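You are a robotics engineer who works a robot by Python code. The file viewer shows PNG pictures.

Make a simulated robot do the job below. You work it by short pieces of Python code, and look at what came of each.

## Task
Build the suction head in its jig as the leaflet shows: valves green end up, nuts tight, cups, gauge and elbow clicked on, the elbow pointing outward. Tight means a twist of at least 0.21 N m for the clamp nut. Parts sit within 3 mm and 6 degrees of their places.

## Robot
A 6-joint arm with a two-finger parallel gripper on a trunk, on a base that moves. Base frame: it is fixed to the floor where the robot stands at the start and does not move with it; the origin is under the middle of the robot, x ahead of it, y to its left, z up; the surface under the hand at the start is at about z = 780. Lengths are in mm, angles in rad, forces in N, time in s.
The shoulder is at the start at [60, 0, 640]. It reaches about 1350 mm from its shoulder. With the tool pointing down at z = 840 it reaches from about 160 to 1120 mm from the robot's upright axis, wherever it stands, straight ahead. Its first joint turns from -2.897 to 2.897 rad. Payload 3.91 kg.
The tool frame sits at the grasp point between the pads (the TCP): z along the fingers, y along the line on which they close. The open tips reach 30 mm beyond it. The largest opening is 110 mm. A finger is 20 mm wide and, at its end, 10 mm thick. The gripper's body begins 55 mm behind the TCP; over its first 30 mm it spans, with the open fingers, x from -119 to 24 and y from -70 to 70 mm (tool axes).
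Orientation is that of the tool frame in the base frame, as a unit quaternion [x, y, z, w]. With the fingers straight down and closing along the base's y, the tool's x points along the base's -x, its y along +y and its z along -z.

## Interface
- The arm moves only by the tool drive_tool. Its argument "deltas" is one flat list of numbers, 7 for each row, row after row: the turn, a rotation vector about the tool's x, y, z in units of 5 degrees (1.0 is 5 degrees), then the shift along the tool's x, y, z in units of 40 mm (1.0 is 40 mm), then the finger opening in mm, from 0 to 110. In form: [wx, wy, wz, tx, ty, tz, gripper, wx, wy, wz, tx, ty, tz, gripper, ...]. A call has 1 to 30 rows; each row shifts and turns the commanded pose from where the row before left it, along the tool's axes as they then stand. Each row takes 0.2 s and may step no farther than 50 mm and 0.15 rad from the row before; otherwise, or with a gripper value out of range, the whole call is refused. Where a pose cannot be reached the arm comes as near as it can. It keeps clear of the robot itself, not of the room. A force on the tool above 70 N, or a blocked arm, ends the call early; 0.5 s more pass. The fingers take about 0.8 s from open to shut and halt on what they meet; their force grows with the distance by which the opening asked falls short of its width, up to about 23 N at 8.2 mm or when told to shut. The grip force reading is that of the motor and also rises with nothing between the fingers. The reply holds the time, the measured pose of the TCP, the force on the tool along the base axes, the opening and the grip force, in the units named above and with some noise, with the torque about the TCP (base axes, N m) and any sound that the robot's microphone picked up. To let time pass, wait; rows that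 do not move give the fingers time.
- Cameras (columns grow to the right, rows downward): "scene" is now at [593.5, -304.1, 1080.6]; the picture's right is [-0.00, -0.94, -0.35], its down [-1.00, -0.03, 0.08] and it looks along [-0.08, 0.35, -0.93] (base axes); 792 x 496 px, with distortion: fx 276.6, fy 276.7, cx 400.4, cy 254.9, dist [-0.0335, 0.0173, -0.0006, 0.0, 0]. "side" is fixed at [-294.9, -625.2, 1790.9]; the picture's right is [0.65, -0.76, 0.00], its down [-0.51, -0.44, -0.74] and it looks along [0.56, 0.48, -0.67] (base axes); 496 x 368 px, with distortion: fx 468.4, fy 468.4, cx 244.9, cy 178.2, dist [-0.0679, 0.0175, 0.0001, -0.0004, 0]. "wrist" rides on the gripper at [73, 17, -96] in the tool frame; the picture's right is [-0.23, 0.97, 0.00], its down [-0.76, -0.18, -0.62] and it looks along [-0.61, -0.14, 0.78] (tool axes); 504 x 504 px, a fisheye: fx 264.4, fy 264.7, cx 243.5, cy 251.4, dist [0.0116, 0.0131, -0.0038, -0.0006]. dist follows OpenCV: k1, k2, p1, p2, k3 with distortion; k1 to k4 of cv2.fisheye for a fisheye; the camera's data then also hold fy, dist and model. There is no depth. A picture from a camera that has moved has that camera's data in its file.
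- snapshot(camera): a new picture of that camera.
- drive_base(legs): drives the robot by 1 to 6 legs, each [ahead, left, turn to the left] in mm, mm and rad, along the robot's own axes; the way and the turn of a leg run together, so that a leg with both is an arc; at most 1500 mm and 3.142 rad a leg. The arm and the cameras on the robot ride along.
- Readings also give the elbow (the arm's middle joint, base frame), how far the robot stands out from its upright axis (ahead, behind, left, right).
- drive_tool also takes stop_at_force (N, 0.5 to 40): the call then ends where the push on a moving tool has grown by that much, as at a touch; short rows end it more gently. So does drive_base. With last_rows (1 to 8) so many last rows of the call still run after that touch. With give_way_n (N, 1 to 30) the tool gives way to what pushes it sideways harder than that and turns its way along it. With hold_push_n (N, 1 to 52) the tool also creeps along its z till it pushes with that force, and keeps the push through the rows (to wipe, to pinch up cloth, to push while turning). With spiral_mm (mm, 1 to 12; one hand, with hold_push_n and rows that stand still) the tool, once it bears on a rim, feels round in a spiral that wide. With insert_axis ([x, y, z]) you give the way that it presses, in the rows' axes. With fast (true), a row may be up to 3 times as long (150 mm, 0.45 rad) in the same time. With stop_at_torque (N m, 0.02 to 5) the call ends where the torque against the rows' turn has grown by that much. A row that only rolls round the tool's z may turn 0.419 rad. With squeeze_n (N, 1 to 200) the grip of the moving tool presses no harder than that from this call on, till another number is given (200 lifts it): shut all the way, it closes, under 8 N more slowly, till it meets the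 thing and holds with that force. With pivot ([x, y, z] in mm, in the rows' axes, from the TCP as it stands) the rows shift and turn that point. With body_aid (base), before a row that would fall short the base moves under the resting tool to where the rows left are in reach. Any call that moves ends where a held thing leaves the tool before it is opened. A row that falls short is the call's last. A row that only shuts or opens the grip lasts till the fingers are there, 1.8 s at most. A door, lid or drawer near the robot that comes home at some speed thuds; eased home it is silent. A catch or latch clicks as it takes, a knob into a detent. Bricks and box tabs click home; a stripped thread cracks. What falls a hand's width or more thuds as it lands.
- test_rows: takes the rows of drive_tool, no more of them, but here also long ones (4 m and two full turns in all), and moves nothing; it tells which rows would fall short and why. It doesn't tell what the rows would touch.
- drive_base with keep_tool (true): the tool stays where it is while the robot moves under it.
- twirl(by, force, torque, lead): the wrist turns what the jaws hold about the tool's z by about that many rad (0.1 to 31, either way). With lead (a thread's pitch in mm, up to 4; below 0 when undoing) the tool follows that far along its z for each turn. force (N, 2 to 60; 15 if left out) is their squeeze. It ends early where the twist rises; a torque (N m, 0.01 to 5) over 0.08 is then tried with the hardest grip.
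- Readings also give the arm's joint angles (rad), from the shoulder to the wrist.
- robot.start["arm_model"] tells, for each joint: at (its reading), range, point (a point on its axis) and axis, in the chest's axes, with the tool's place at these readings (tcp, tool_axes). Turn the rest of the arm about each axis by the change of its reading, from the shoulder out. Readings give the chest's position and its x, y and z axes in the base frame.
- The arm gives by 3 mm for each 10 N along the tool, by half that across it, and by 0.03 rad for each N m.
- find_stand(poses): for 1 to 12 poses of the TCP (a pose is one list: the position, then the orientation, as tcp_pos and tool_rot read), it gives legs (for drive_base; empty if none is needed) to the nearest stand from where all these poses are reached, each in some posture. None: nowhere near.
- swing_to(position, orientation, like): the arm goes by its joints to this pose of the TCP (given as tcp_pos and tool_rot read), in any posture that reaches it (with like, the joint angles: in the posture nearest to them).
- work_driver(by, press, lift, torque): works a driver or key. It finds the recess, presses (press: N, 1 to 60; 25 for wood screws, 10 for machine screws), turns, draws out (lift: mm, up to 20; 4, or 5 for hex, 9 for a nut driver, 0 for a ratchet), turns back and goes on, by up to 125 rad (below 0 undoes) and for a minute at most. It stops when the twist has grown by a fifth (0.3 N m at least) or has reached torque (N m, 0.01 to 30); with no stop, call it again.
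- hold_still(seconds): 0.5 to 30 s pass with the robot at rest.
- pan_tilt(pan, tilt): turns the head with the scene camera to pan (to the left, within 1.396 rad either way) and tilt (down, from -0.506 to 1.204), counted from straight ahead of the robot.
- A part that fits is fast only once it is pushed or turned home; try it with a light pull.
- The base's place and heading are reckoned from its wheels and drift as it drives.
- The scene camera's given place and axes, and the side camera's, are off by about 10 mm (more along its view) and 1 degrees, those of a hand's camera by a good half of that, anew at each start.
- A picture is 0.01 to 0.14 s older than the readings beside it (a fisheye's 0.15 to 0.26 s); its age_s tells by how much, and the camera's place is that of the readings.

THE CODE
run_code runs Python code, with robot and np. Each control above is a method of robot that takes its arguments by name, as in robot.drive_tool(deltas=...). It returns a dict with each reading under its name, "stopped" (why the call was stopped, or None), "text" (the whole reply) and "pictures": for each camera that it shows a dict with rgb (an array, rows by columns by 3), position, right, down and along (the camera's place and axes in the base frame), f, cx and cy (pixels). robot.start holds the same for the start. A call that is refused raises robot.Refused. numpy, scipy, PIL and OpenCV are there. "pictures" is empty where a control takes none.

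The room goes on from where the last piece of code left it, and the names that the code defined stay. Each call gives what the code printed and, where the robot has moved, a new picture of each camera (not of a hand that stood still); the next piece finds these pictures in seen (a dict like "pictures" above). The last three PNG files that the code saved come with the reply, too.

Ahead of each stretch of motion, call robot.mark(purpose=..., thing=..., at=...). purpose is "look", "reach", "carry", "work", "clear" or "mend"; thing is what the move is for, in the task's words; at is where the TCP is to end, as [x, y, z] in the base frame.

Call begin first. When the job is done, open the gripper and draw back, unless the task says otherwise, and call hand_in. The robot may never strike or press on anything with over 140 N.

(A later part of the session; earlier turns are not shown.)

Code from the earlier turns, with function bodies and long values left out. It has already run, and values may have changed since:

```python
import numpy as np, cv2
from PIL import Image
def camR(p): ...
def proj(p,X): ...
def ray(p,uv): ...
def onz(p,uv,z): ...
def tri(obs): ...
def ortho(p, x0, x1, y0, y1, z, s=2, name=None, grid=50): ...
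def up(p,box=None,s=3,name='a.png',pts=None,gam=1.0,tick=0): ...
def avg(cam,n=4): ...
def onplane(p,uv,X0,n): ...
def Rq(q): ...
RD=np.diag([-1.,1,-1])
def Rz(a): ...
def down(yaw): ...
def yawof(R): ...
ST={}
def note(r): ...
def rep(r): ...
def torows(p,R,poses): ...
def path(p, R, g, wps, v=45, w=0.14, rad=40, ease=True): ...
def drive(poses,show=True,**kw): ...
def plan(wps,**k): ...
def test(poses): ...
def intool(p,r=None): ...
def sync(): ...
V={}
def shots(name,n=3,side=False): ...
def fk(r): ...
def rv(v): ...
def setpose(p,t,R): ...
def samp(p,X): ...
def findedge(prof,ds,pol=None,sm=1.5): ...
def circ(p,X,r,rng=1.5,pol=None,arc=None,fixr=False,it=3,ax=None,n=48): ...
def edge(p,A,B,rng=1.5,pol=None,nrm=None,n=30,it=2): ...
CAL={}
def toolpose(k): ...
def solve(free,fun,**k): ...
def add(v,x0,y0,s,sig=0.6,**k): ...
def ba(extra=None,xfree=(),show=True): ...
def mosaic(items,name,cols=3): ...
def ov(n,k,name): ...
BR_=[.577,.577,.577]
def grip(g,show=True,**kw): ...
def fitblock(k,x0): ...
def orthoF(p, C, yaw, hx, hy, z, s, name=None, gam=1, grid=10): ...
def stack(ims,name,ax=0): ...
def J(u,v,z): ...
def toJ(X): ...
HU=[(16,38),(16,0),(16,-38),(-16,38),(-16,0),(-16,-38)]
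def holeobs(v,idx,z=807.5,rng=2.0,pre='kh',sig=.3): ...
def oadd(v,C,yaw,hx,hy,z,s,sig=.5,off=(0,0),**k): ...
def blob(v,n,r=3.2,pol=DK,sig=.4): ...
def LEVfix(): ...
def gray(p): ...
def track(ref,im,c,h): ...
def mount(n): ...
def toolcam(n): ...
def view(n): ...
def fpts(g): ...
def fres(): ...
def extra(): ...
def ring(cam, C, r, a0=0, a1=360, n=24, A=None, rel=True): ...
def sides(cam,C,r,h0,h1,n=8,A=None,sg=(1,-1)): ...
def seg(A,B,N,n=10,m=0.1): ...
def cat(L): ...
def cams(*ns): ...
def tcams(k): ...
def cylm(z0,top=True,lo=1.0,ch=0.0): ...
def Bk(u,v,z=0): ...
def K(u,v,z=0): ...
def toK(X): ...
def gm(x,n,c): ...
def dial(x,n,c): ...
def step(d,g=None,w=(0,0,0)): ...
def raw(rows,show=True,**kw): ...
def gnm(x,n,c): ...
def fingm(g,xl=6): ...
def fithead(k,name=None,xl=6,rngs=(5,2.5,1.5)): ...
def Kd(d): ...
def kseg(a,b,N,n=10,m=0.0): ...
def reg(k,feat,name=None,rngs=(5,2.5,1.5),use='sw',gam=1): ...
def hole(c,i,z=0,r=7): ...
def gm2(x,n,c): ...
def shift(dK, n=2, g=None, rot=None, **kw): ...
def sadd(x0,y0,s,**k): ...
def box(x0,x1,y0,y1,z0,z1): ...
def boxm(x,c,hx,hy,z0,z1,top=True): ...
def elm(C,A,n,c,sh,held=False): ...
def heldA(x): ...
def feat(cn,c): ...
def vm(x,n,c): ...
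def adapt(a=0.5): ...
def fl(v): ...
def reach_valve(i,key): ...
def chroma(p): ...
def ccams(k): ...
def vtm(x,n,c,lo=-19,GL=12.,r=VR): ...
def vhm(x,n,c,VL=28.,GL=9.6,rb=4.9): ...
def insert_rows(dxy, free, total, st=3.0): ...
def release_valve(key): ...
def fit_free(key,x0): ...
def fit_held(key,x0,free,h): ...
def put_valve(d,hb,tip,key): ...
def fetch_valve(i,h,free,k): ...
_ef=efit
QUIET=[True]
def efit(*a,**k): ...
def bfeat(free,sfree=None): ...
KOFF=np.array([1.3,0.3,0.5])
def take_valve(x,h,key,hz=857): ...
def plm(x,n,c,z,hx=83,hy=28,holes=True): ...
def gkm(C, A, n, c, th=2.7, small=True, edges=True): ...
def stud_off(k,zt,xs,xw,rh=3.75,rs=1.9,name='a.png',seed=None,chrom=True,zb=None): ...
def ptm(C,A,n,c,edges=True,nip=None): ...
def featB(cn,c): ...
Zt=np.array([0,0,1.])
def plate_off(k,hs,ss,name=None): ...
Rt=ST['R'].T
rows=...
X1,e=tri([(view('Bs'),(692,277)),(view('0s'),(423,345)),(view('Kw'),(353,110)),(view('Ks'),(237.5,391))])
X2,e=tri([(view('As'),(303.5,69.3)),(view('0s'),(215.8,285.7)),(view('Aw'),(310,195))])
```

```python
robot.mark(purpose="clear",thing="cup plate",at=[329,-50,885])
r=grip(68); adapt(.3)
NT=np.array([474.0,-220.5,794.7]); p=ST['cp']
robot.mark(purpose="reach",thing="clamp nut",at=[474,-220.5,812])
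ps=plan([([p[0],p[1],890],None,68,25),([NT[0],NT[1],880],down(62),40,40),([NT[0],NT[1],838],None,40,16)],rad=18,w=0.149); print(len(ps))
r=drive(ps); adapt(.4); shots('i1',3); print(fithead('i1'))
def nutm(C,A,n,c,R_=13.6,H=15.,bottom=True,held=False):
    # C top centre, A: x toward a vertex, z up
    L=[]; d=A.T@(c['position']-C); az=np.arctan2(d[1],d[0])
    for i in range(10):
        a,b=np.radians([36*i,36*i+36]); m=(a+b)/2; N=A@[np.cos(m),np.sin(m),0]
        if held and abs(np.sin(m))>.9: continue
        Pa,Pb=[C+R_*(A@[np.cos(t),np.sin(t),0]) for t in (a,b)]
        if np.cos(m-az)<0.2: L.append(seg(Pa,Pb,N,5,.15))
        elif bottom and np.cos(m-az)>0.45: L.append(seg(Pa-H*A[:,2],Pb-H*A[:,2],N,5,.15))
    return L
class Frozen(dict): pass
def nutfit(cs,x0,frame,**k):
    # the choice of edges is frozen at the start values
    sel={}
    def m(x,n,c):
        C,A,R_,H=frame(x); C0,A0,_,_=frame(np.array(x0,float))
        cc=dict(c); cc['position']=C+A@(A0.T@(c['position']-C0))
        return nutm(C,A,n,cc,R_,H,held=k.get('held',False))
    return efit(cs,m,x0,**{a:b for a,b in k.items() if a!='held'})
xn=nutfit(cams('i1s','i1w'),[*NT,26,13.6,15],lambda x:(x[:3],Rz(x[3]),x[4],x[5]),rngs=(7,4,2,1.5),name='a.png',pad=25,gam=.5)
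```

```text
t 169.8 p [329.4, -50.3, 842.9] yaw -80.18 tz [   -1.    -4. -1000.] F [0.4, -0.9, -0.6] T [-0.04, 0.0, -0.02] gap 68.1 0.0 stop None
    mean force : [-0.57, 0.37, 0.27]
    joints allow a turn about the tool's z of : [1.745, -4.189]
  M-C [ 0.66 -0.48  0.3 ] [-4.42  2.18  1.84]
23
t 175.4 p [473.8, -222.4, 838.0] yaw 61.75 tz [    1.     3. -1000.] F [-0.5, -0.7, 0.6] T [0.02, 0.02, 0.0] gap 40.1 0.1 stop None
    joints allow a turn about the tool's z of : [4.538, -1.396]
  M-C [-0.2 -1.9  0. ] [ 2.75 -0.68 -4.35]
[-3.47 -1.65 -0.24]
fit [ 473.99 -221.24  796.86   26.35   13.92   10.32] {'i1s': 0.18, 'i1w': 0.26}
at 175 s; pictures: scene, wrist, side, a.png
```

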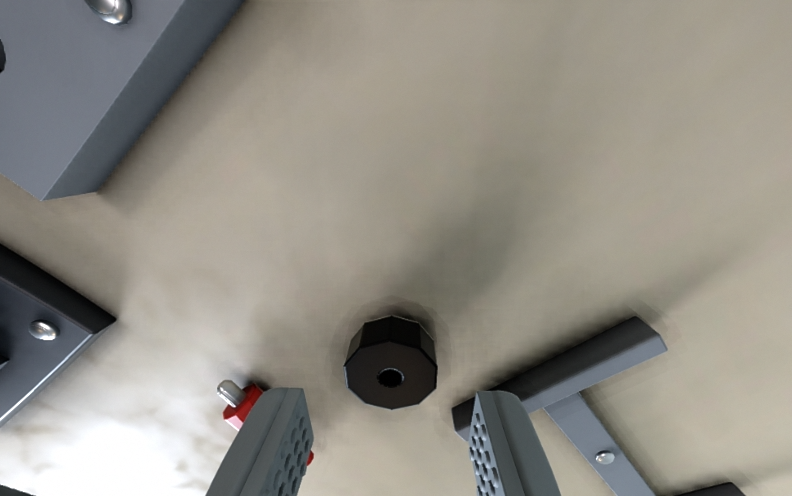

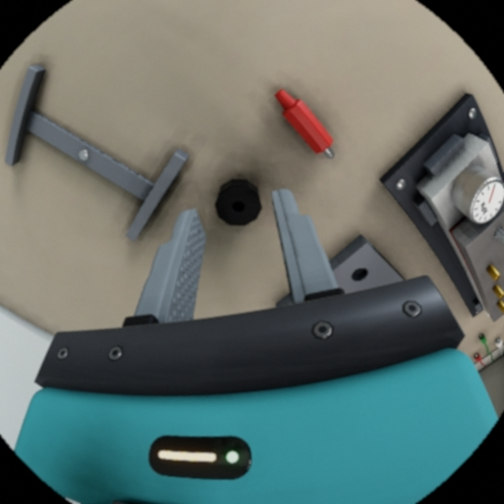

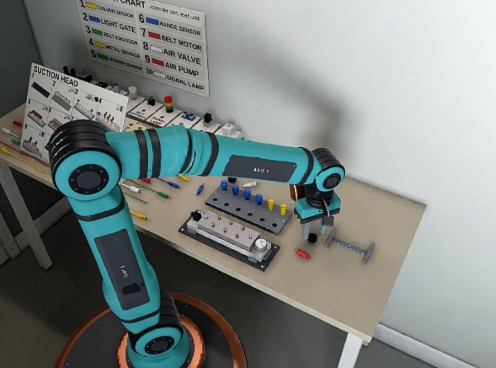

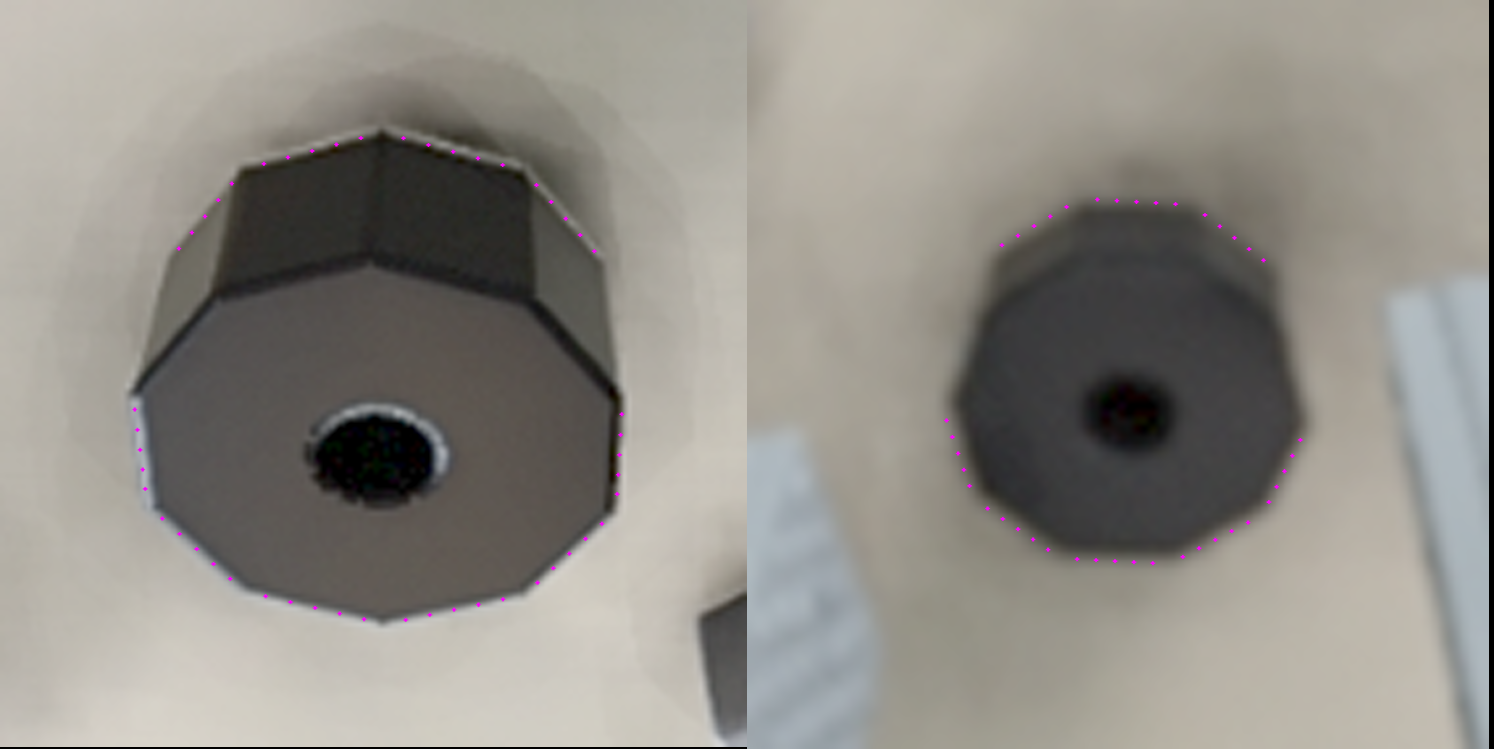

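```python
d=xn[:3]-ST['p']; c=ST['cp']+[d[0],d[1],0]*np.array([.8,.8,0])
r=drive(plan([([c[0],c[1],814],down(62.5),36,10)]))
shots('i2',3); print(fithead('i2',xl=4))
def tnut(x): return (x[:3],rv([x[3],x[4],x[5]])@RD,13.92,10.4)
t,R=toolpose('i2'); x0=R.T@(xn[:3]-t); print(x0)
xh=nutfit(tcams('i2'),[*x0,0,0,0],tnut,rngs=(7,4,2,1.5),prior=[3,3,3,.01,.01,.05],name='a.png',pad=25,gam=.5)
```

```text
t 176.9 p [474.1, -219.9, 815.0] yaw 62.67 tz [    2.     1. -1000.] F [0.2, 0.6, -0.3] T [0.0, 0.01, 0.01] gap 35.8 0.1 stop None
    joints allow a turn about the tool's z of : [4.538, -1.396]
[-3.62 -2.95 -0.06]
[ 1.27 -0.5  18.13]
fit [ 0.01 -0.72 18.74 -0.    0.01  0.01] {'i2s': 0.16, 'i2w': 0.32}
at 177 s; pictures: scene, wrist, side, a.png
```

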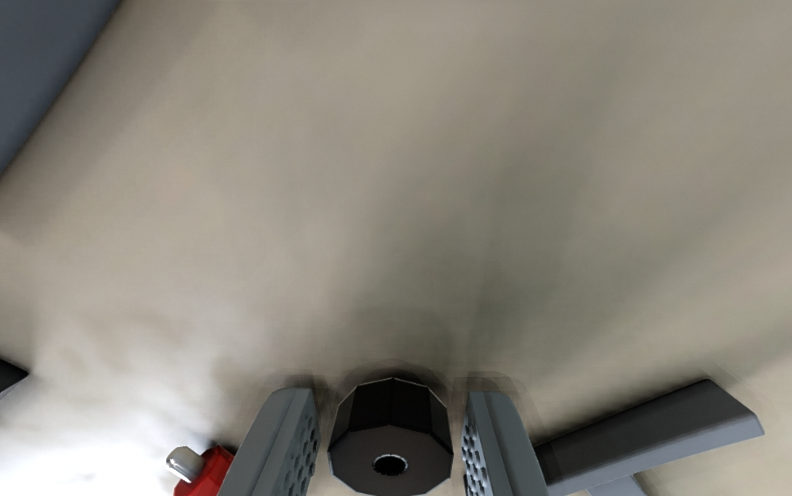

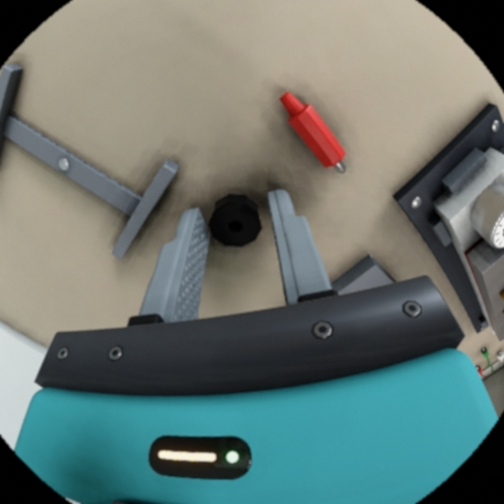

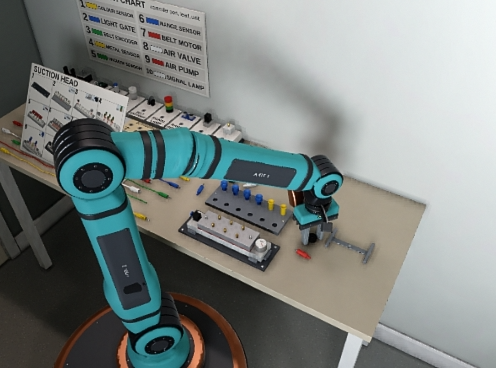

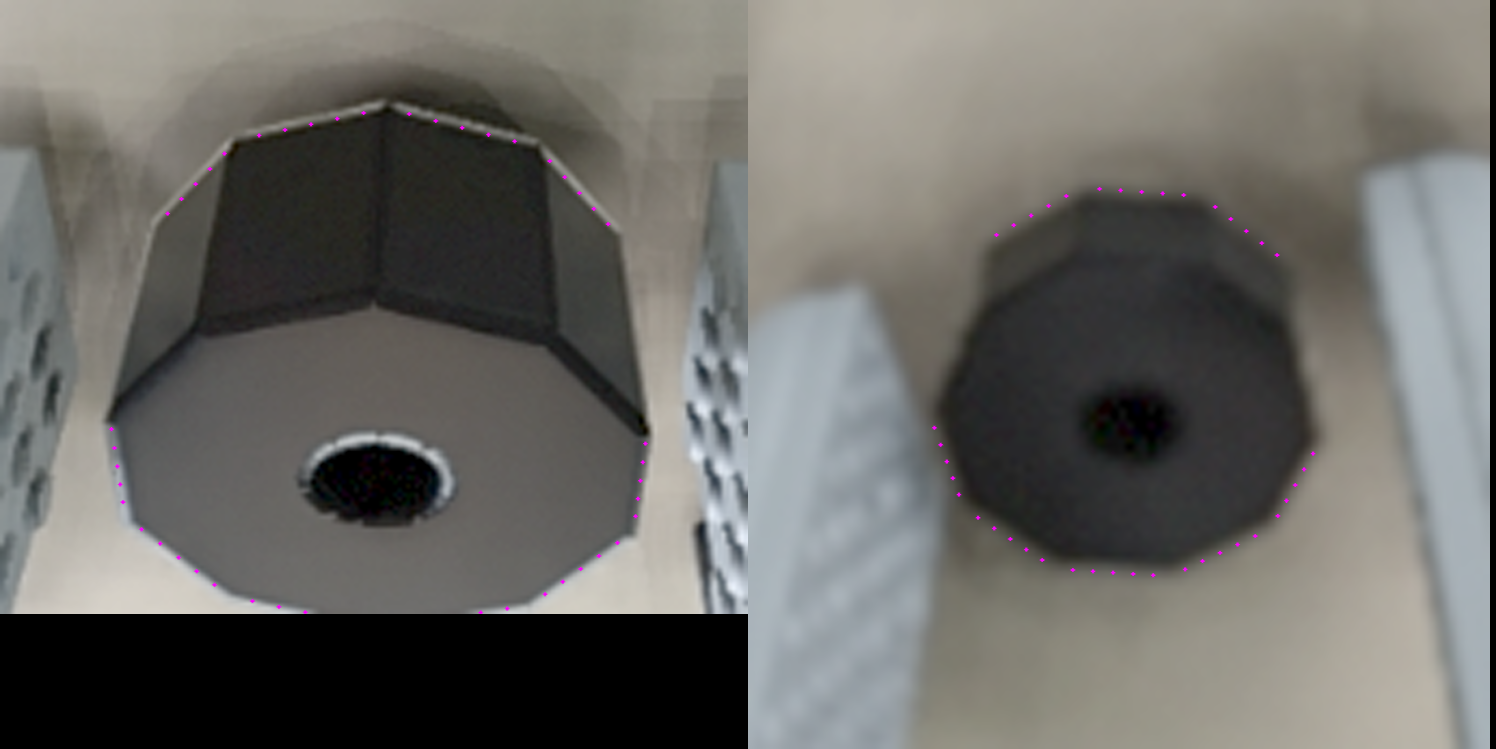

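```python
r=raw([step([0,-.5,1.3],30),step([0,0,0],0)])
if 24<r['finger_gap']<29:
    shots('i3',2); adapt(.3); NZ=ST['p'][2]-780
    tg=K(0,-70)+KOFF+[.4,0,0]; p=ST['cp']
    robot.mark(purpose="carry",thing="clamp nut",at=fl([tg[0],tg[1],871]))
    ps=plan([([p[0],p[1],p[2]+12],None,0,8),([p[0]-8,p[1]+6,885],down(75),0,24),([tg[0],tg[1],892],down(136),0,30),([tg[0],tg[1],879],None,0,8)],rad=16,w=0.14); print(len(ps))
    r=drive(ps); adapt(.4); shots('i4',4,True); print(fithead('i4',xl=4))
    xh=nutfit(tcams('i4'),[0,0,17.4,0,0,0],tnut,rngs=(7,4,2,1.5),prior=[3,3,3,.01,.02,.05],name='a.png',pad=45,gam=.6,held=True)
```

```text
t 177.4 p [475.2, -220.7, 814.4] yaw 62.52 tz [    2.     1. -1000.] F [0.3, -0.2, 1.4] T [-0.01, 0.01, 0.01] gap 27.0 22.9 stop None
    joints allow a turn about the tool's z of : [4.538, -1.396]
  M-C [ 0.68 -0.14  1.7 ] [ 1.04 -1.71  0.3 ]
15
t 181.2 p [337.4, -110.3, 879.3] yaw 135.84 tz [    5.     2. -1000.] F [0.2, 0.4, -0.4] T [0.0, 0.01, 0.03] gap 27.0 23.4 stop None
    joints allow a turn about the tool's z of : [5.76, -0.175]
  M-C [-1.79  0.48  0.3 ] [ 2.21 -5.21 -2.72]
[-1.79 -3.82 -0.16]
fit [-0.24 -0.01 18.38 -0.    0.01 -0.  ] {'i4s': 0.19, 'i4w': 0.19}
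at 181 s; pictures: scene, wrist, side, a.png
```

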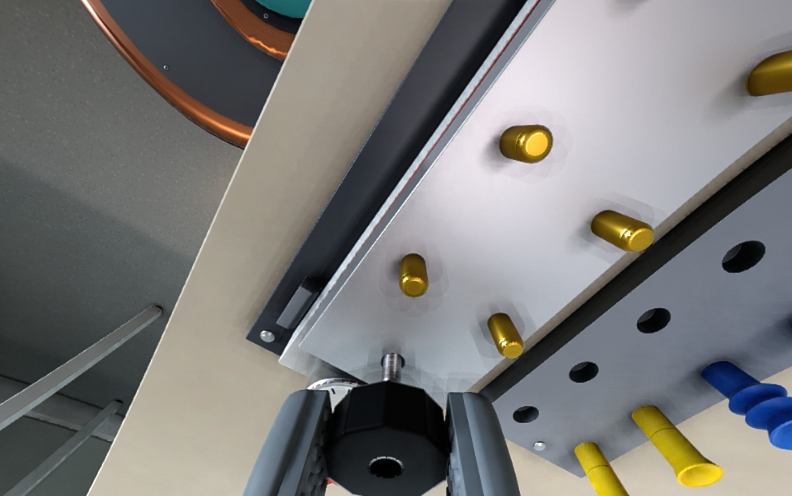

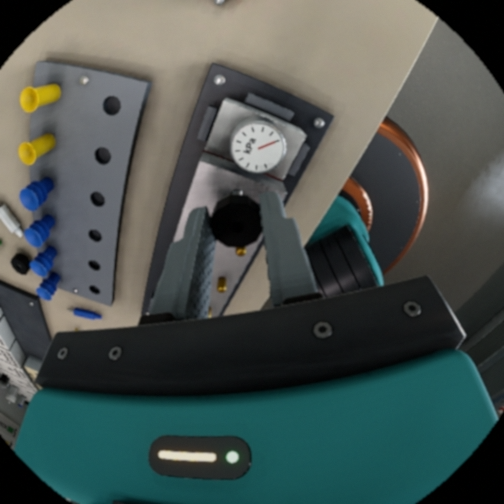

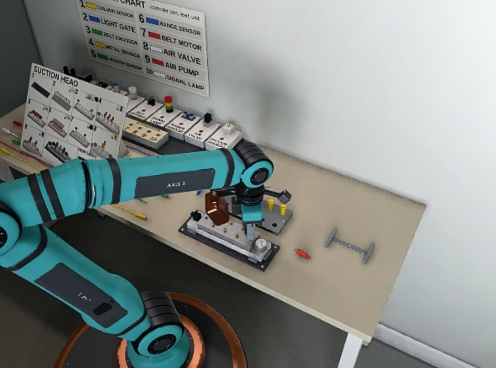

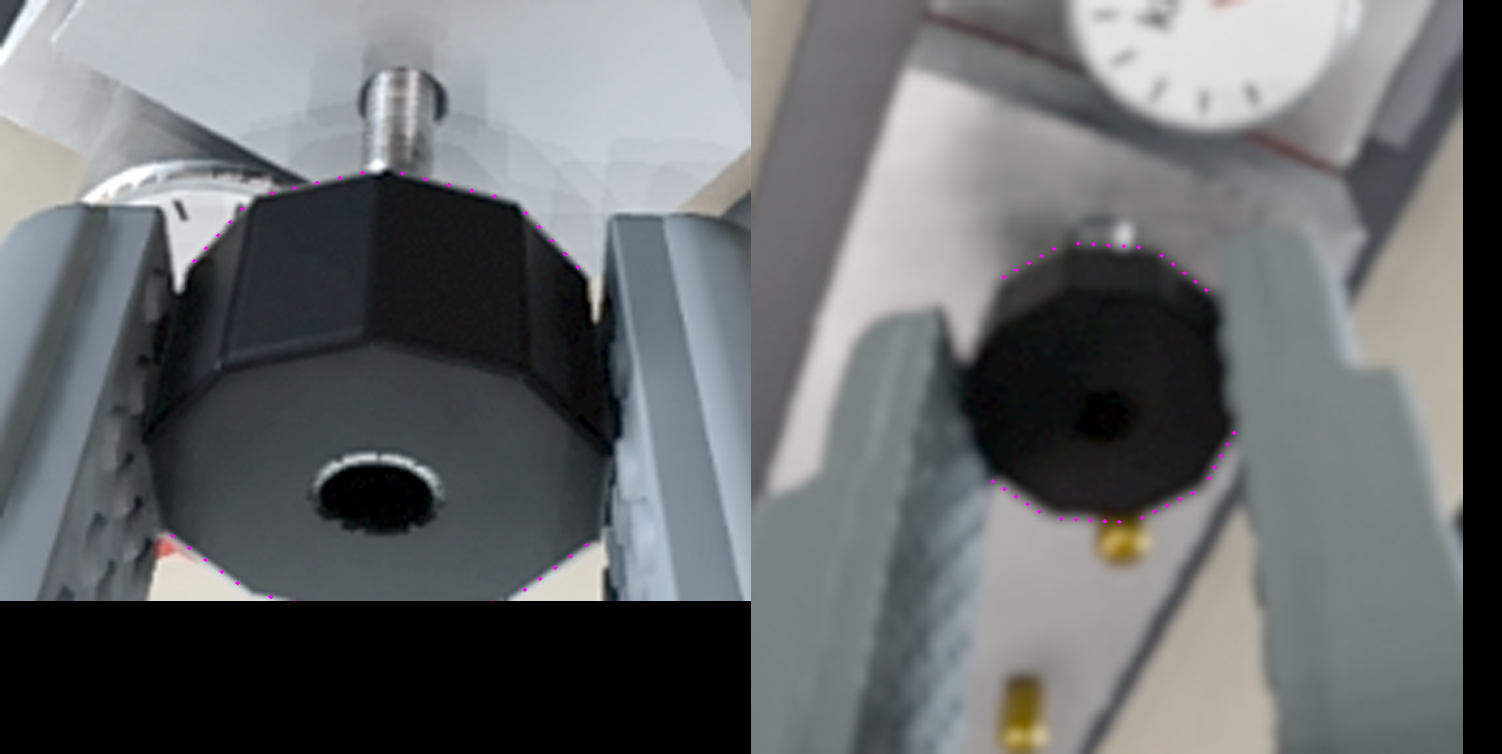

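```python
import inspect
Image.fromarray(V['i4s']['rgb']).resize((1584,992),Image.LANCZOS).save('a.png')
Image.fromarray(V['i4w']['rgb']).resize((1008,1008),Image.LANCZOS).save('b.png')
print(K(0,-70,31), K(0,-70,31)+Kd(KOFF), KOFF)
print(toK(ST['p']))
print([k for k in CAL.keys()])
```

```text
[ 337.49 -111.08  838.55] [ 338.71 -110.55  839.05] [1.3 0.3 0.5]
[  0.05 -69.22  71.75]
['ts', 'rs', 'tw', 'rw', 'Xbc0', 'Xbc1', 'Xbc2', 'Xbc3', 'Xbh0', 'Xbh1', 'Xbh2', 'Xbh3', 'Xbh4', 'Xbh5', 'Xga', 'Xgc0', 'Xgc1', 'Xgc2', 'Xgc3', 'Xhs', 'Xjc1', 'Xjc3', 'Xjs0', 'Xjs1', 'Xjs2', 'Xjs3', 'Xph0', 'Xph1', 'Xps', 'Xrc0', 'Xrc1', 'Xrc2', 'Xrc3', 'Xrs0', 'Xrs1', 'G0s', 'G1s', 'T0', 'TA', 'TB', 'fing', 'TC', 'Xkh0', 'Xkh1', 'Xkh2', 'Xkh3', 'Xkh4', 'Xkh5', 'TD', 'TG', 'TH', 'P3', 'PA', 'PB', 'PC', 'PH', 'PI', 'PL', 'PO', 'TO', 'PP', 'TP', 'D', 'PS', 'PT', 'PV', 'TV', 'PW', 'TW', 'Pa1', 'Pa2', 'Ta2', 'Pa4', 'Pb1', 'Pb2', 'Tb2', 'Pb4', 'Pc1', 'Pc2', 'Tc2', 'Pc4', 'Pd1', 'Pd2', 'Td2', 'Pd4', 'Pe1', 'Pe2', 'Te2', 'Pe4', 'Pf1', 'Pf2', 'Tf2', 'Pf4', 'Pg1', 'Pg2', 'Pg3', 'Pg4', 'Pg5', 'Ph1', 'Ph3', 'Th3', 'PK', 'Pi1', 'Pi2', 'Pi4']
at 181 s; pictures: a.png, b.png
```

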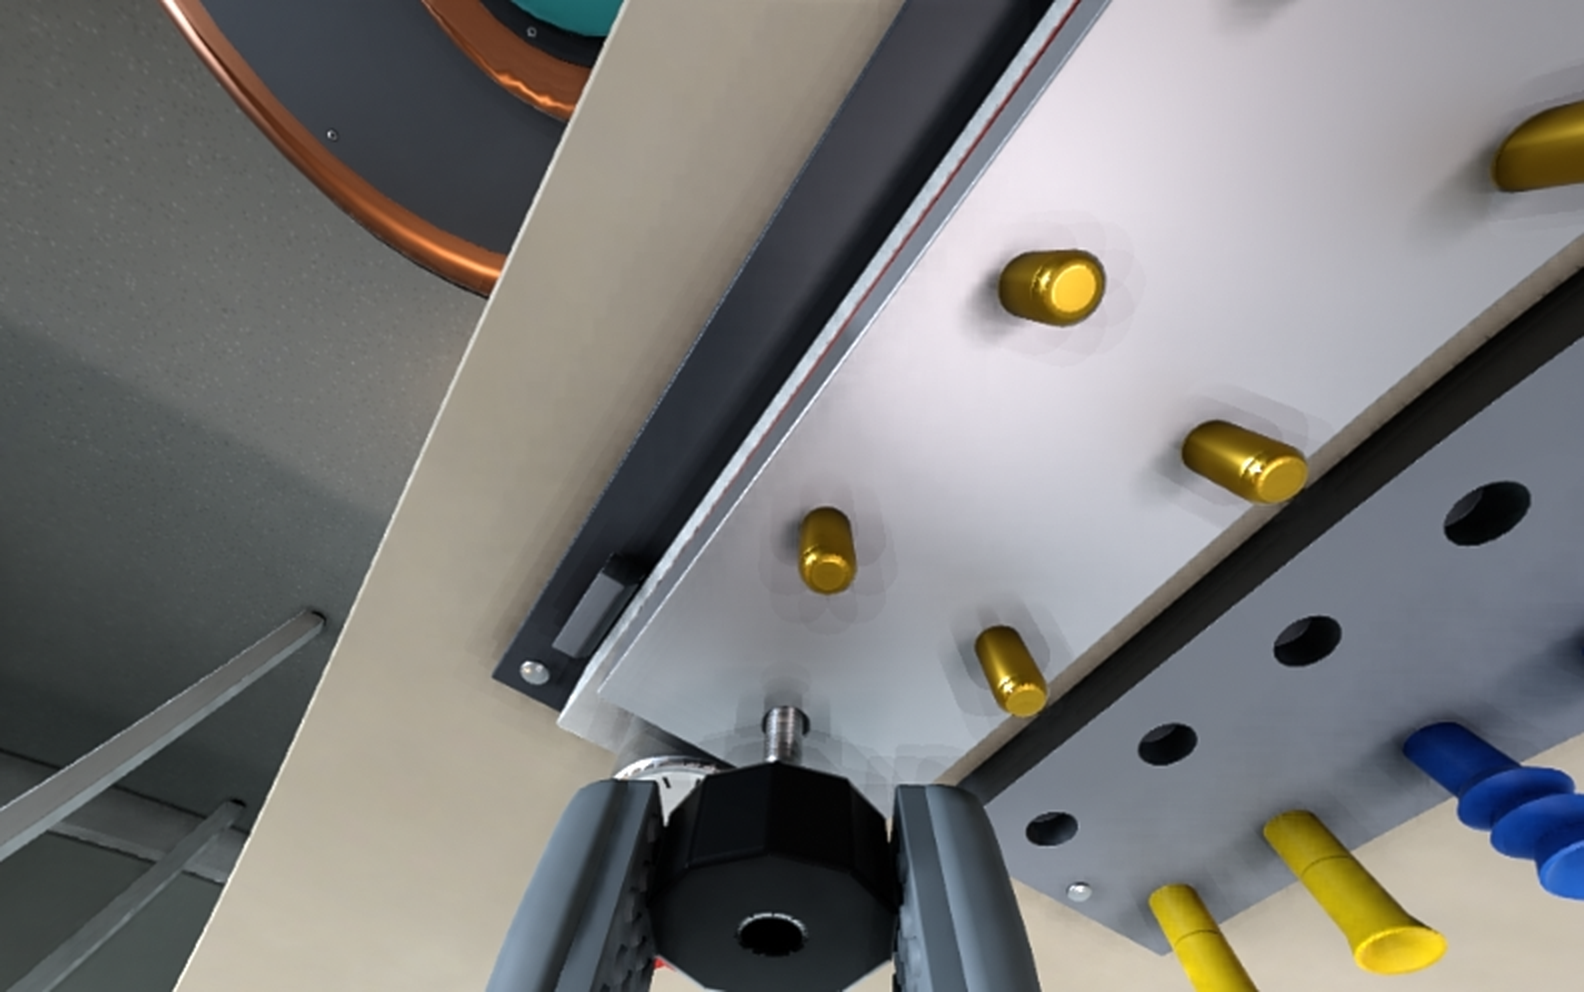

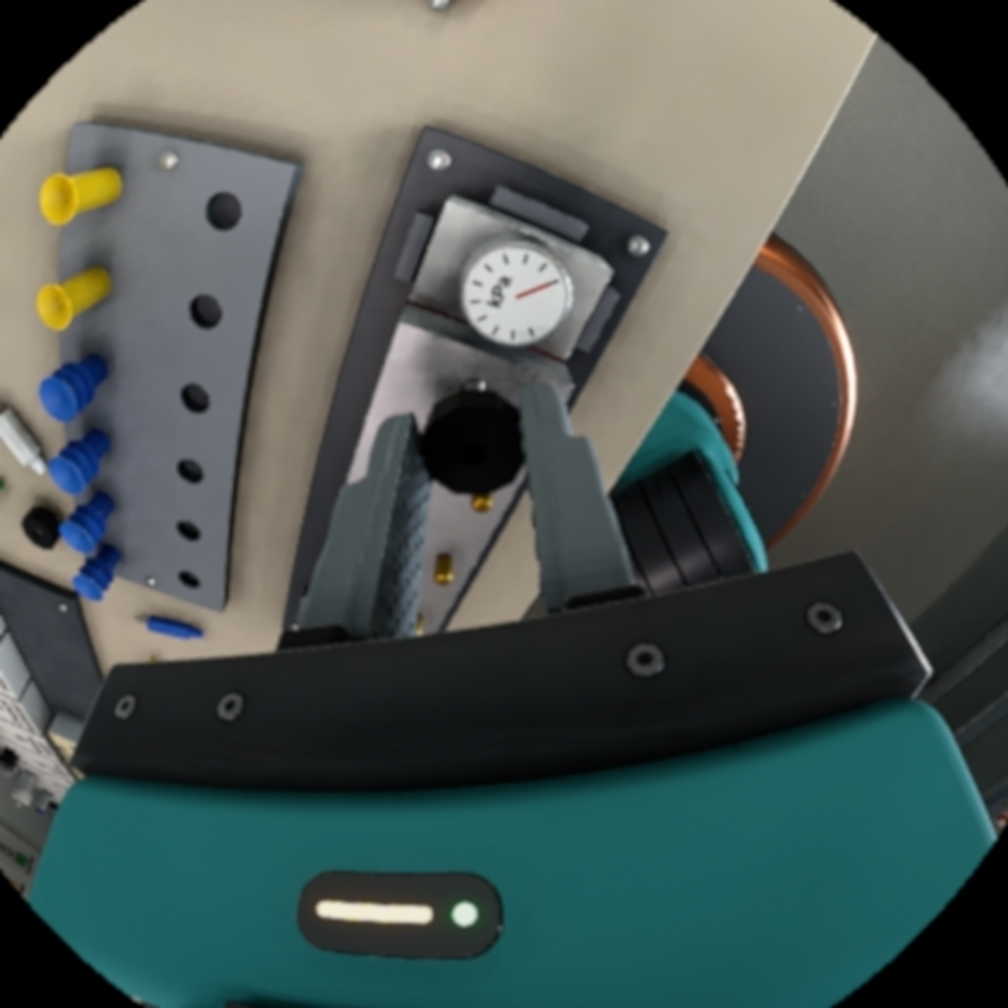

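```python
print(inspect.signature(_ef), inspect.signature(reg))
def featR(cn,c):
    L=[]
    if cn=='s':
        L+=[kseg((-28,-80,21),(-28,10,21),(-1,0,0),14),kseg((-25,-83,21),(-12,-83,21),(0,-1,0),5),kseg((28,-25,21),(28,20,21),(1,0,0),10),kseg((28,-60,21),(28,-45,21),(1,0,0),5)]
        L+=[sides(c,K(0,-70,0),3,24,27,4)]
        for u,v in [(16,0),(16,-38),(-16,0),(-16,-38)]:
            L+=[sides(c,K(u,v,0),3.25,23,28,4)]
    else:
        L+=[kseg((28,-80,21),(28,-30,21),(1,0,0),10),kseg((5,-83,21),(25,-83,21),(0,-1,0),6),kseg((-25,-83,21),(-5,-83,21),(0,-1,0),6)]
        L+=[ring(c,K(0,-102.5,20),15,0,360,24)]
    return L
for c in 'sw':
    p=view('i4'+c)
    pts=[K(0,-70,21),K(0,-70,31),K(-28,-83,21),K(28,-83,21),K(0,-102.5,20)]+[K(u,v,z) for u,v in HU for z in (21,32.5)]
    uv=proj(p,np.array(pts)+Kd(KOFF))
    im=cv2.resize(p['rgb'],None,fx=2,fy=2,interpolation=cv2.INTER_CUBIC)
    for q in uv:
        if np.all(np.abs(q)<3000): cv2.circle(im,(int(q[0]*2+.5),int(q[1]*2+.5)),2,(255,0,0),-1)
    Image.fromarray(im).save('a.png' if c=='s' else 'b.png')
print(CAL.get('Ti4'),CAL['Pi4'])
```

```text
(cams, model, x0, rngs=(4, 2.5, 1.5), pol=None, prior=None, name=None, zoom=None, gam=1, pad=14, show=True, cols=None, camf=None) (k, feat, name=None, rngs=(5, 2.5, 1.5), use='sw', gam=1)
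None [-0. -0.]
at 181 s; pictures: a.png, b.png
```

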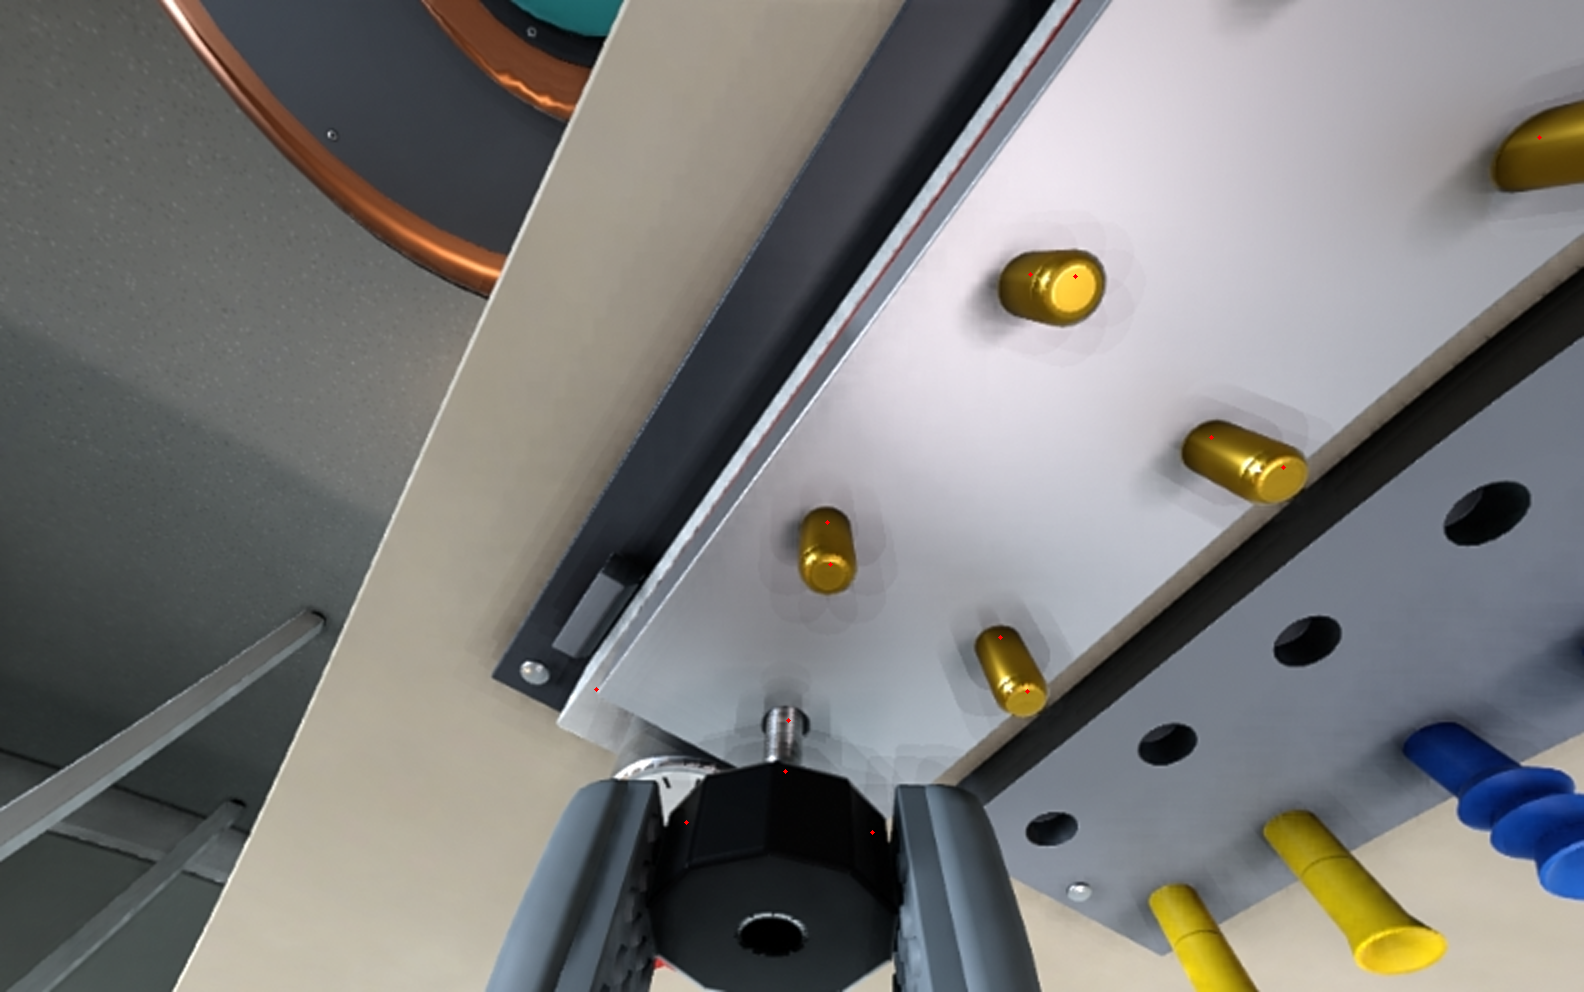

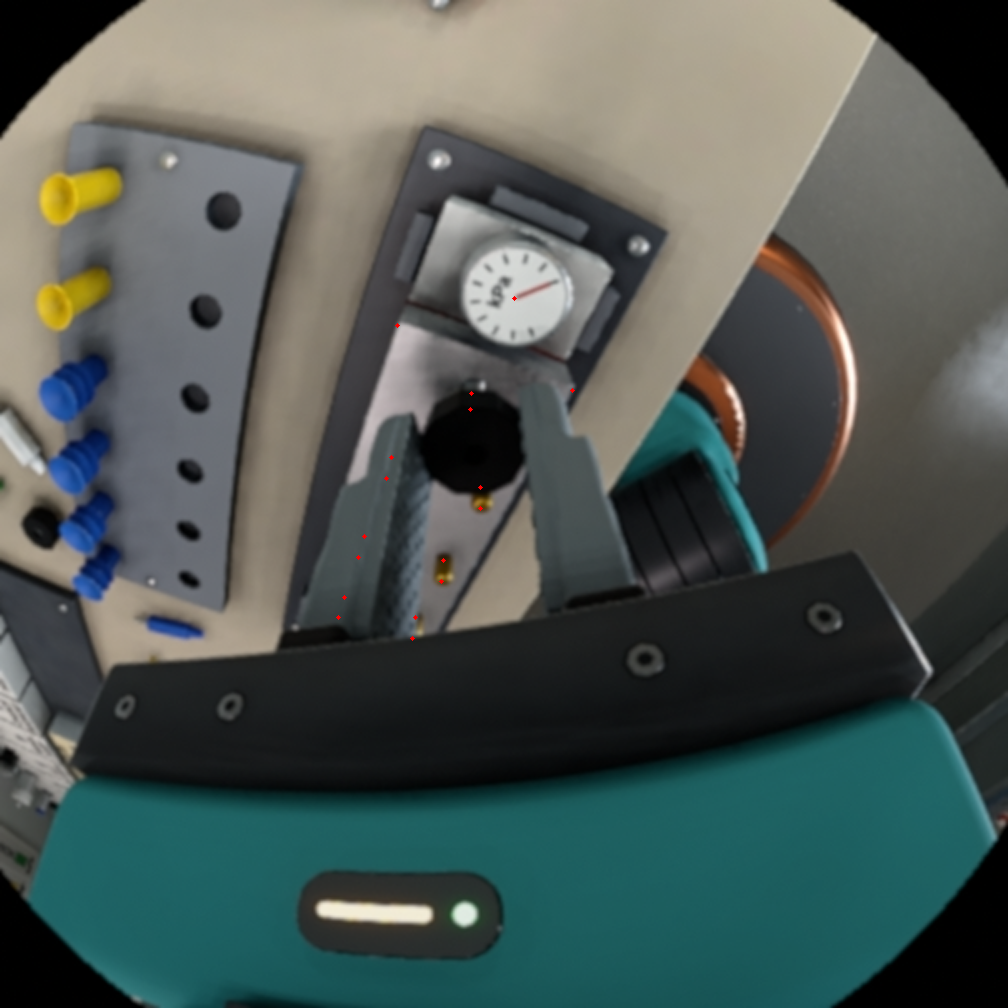

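```python
QUIET[0]=False
CAL['Ti4']=np.zeros(6)
P_i4=CAL['Pi4'].copy()
t,R=reg('i4',featR,name='a.png',rngs=(7,4,2.5,1.5))
hub=t+R@np.array([-0.24,-0.01,34.4])
print('TCP K',toK(t),'hub K',toK(hub),'tilt',R[:,2]*1000, CAL['Ti4'],CAL['Pi4']*1000,P_i4*1000)
# stud only, free position, in registered frame
cs=cams('i4s')
```

```text
fit [-1.59  0.27 -0.27  1.11  0.05 -2.53 -0.35 -0.04] {'i4s': 0.22, 'i4w': 0.52}
TCP K [ -1.47 -68.68  71.49] hub K [ -1.38 -68.42  37.09] tilt [   6.02    2.97 -999.98] [-1.59  0.27 -0.27  0.    0.   -0.  ] [-2.14 -3.86] [-1.79 -3.82]
at 181 s; pictures: a.png
```

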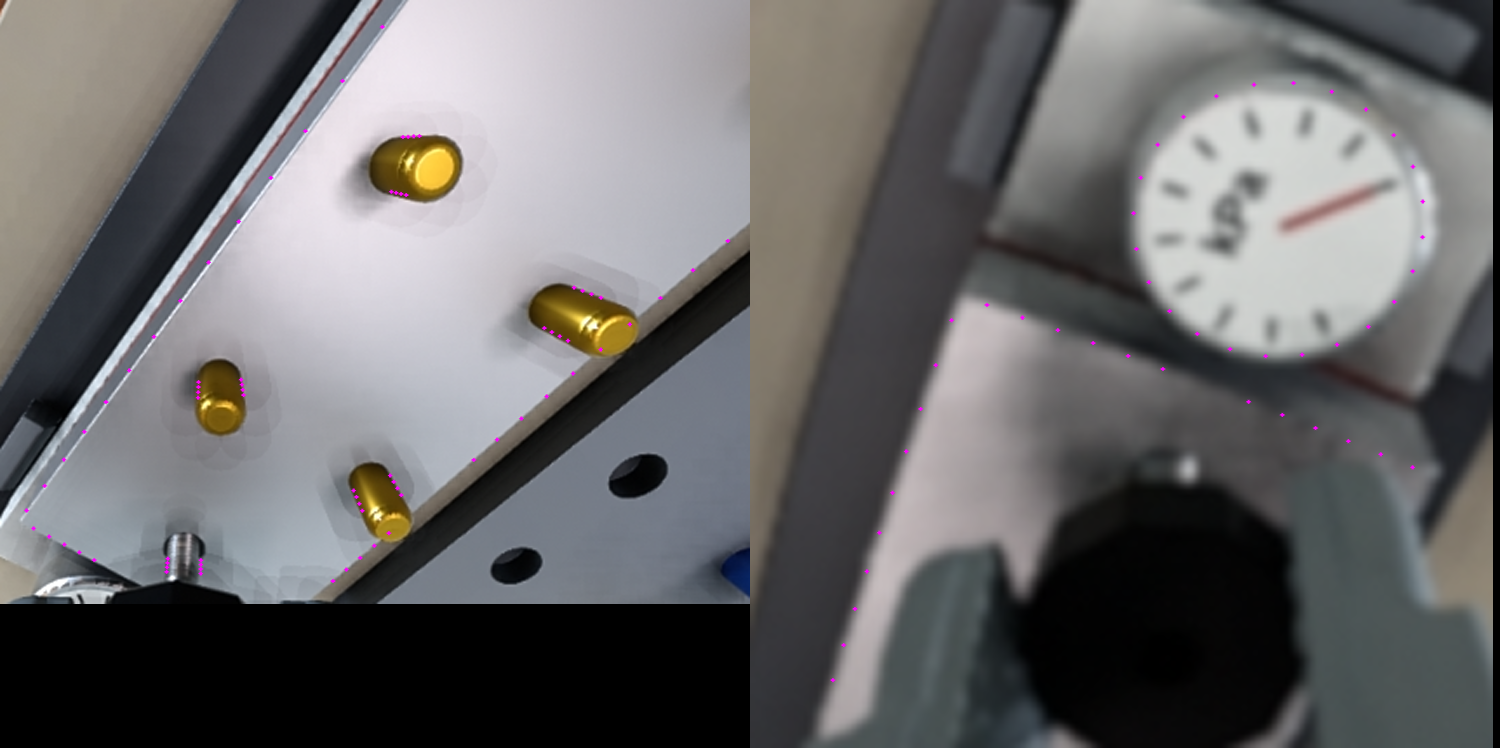

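```python
def overlay(n,curves,box,s,name,gam=1):
    p=view(n); x0,y0,x1,y1=box
    im=p['rgb'][y0:y1,x0:x1]; 
    if gam!=1: im=(255*(im/255.)**gam).astype(np.uint8)
    im=cv2.resize(im,None,fx=s,fy=s,interpolation=cv2.INTER_CUBIC)
    for X,col in curves:
        uv=proj(p,np.asarray(X))
        for q in uv:
            if np.all(np.abs(q)<5000): cv2.circle(im,(int((q[0]-x0+.5)*s),int((q[1]-y0+.5)*s)),1,col,-1)
    if name: Image.fromarray(im).save(name)
    return im
def kc(u,v,z,r,n=60): return np.array([K(u+r*np.cos(a),v+r*np.sin(a),z) for a in np.linspace(0,2*np.pi,n,endpoint=False)])
a=overlay('i4s',[(kc(0,-70,21,4.1),(255,0,0)),(kc(0,-70,21,3),(0,255,0)),(kc(0,-70,27,3),(0,255,0))],(370,340,415,390),16,None)
b=overlay('i4s',[],(370,340,415,390),16,None)
Image.fromarray(np.hstack([a,b])).save('a.png')
a=overlay('i4w',[(kc(0,-70,21,4.1),(255,0,0)),(kc(0,-70,21,3),(0,255,0))],(220,178,260,215),18,None,gam=.7)
b=overlay('i4w',[],(220,178,260,215),18,None,gam=.7)
Image.fromarray(np.hstack([a,b])).save('b.png')
```

```text
at 181 s; pictures: a.png, b.png
```

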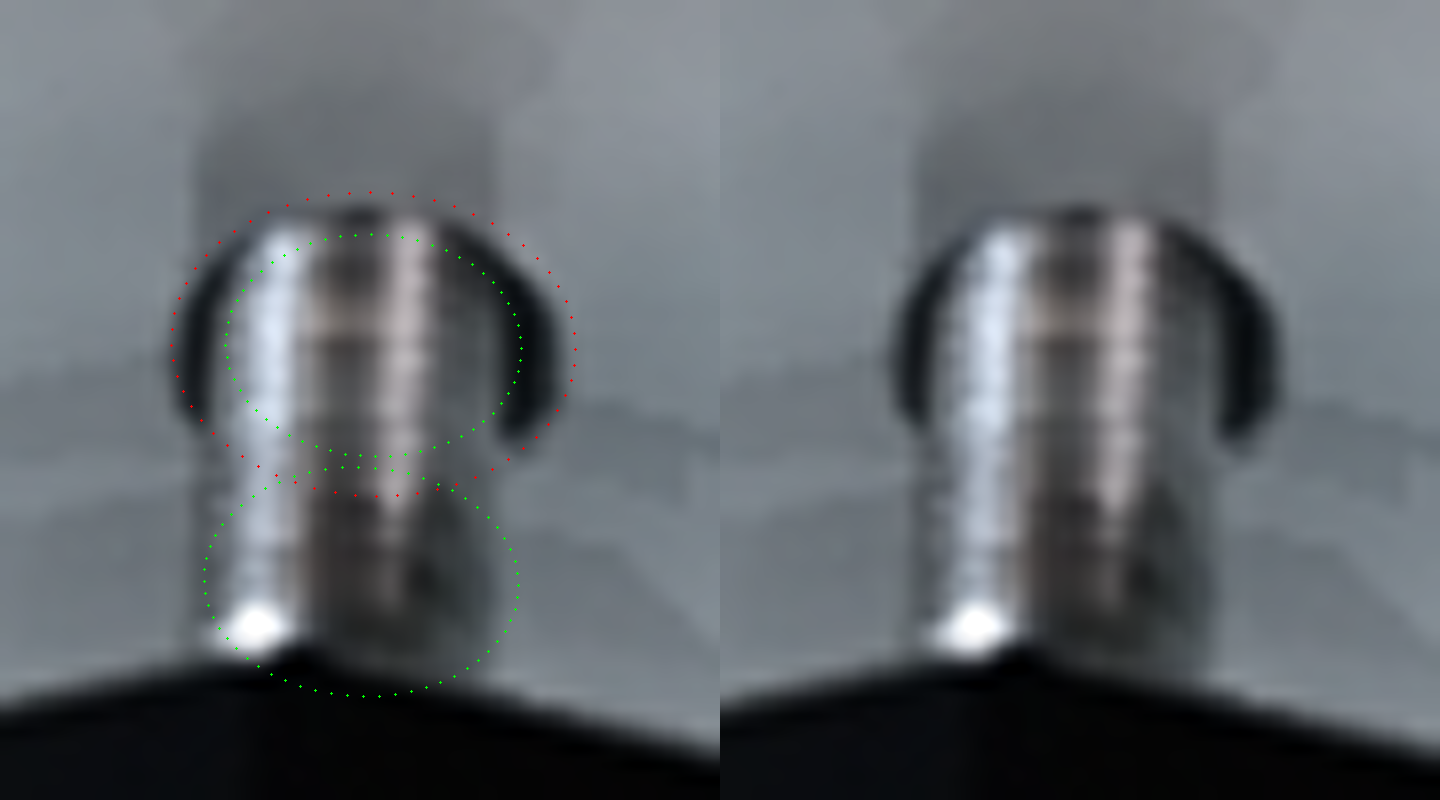

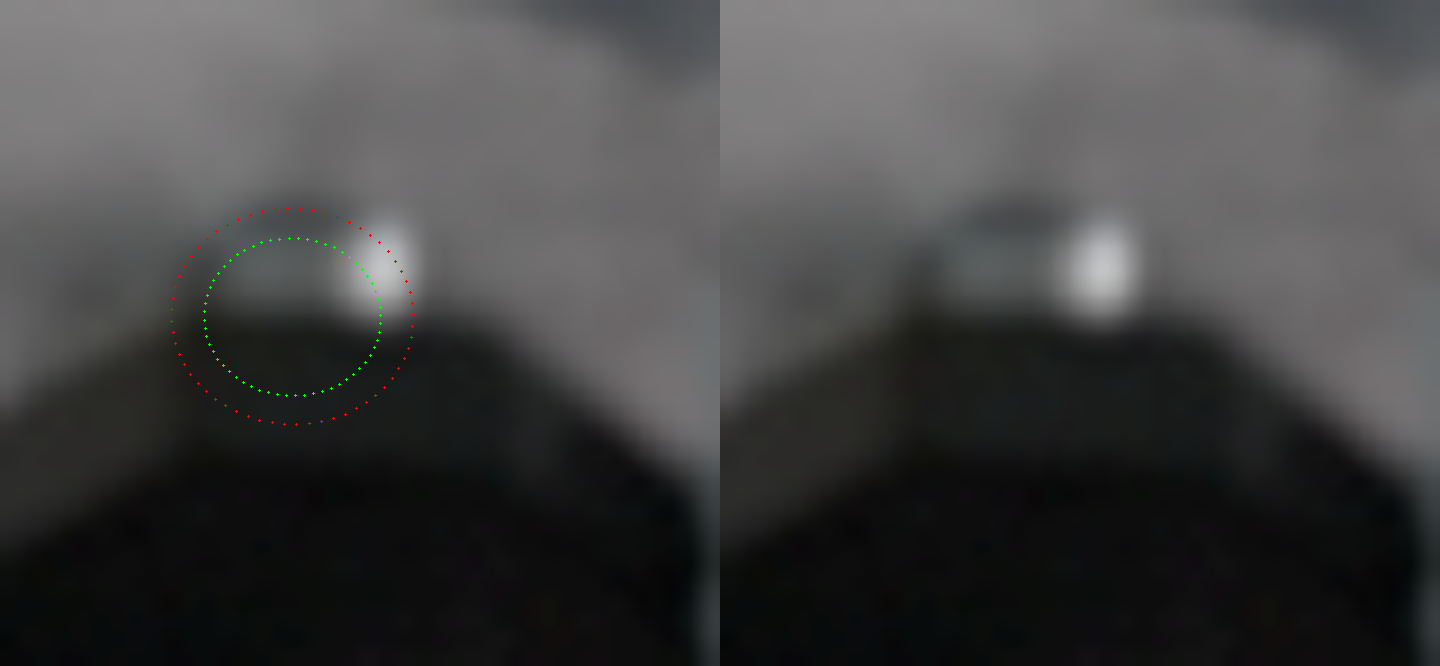

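```python
robot.mark(purpose='carry',thing='clamp nut',at=[338.8,-111.9,871])
p0=ST['p'].copy()
r=raw(insert_rows((1.05,-1.8),4.5,13,st=1.5),stop_at_force=3)
print(r['text'])
print('moved K',(ST['p']-p0)@Rz(10))
shots('i5',3)
Image.fromarray(V['i5s']['rgb']).resize((1584,992),Image.LANCZOS).save('a.png')
```

```text
t 182.9 p [339.2, -111.5, 871.9] yaw 135.84 tz [    2.     4. -1000.] F [-1.6, 0.0, -0.6] T [0.01, 0.0, 0.01] gap 27.0 23.2 stop stopped in row 6: the force on the tool changed by as much as was asked; the commanded pose now lies on the row's line, as far along as the tool got
    joints allow a turn about the tool's z of : [5.76, -0.175]
    stopped in row 6 : the force on the tool changed by as much as was asked; the commanded pose now lies on the row's line, as far along as the tool got
time_s: 182.9
tcp_pos: [339.2, -111.5, 871.9]
tool_rot: [0.927, -0.376, 0.0, -0.002]
force: [-1.6, 0.0, -0.6]
torque: [0.01, 0.0, 0.01]
finger_gap: 27.0
finger_force: 23.2
joint angles: [0.382, -0.489, 0.0, 2.34, 0.003, 1.29, -2.756]
elbow: [-161.4, 88.7, 1187.9]
joints allow a turn about the tool's z of: [5.76, -0.175]
robot x, y, heading: [3.4, 0.6, -0.0]
stands out: [402.0, 305.0, 305.0, 305.0]
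chest position: [60.0, -0.2, 638.5]
chest axes: [[1.0, 0.0, -0.0006], [0.0, 1.0, -0.0001], [0.0006, 0.0001, 1.0]]
head pan, tilt: [0.0, 0.419]
stopped in row 6: the force on the tool changed by as much as was asked; the commanded pose now lies on the row's line, as far along as the tool got
moved K [ 1.56 -1.49 -7.4 ]
at 183 s; pictures: scene, wrist, side, a.png
```

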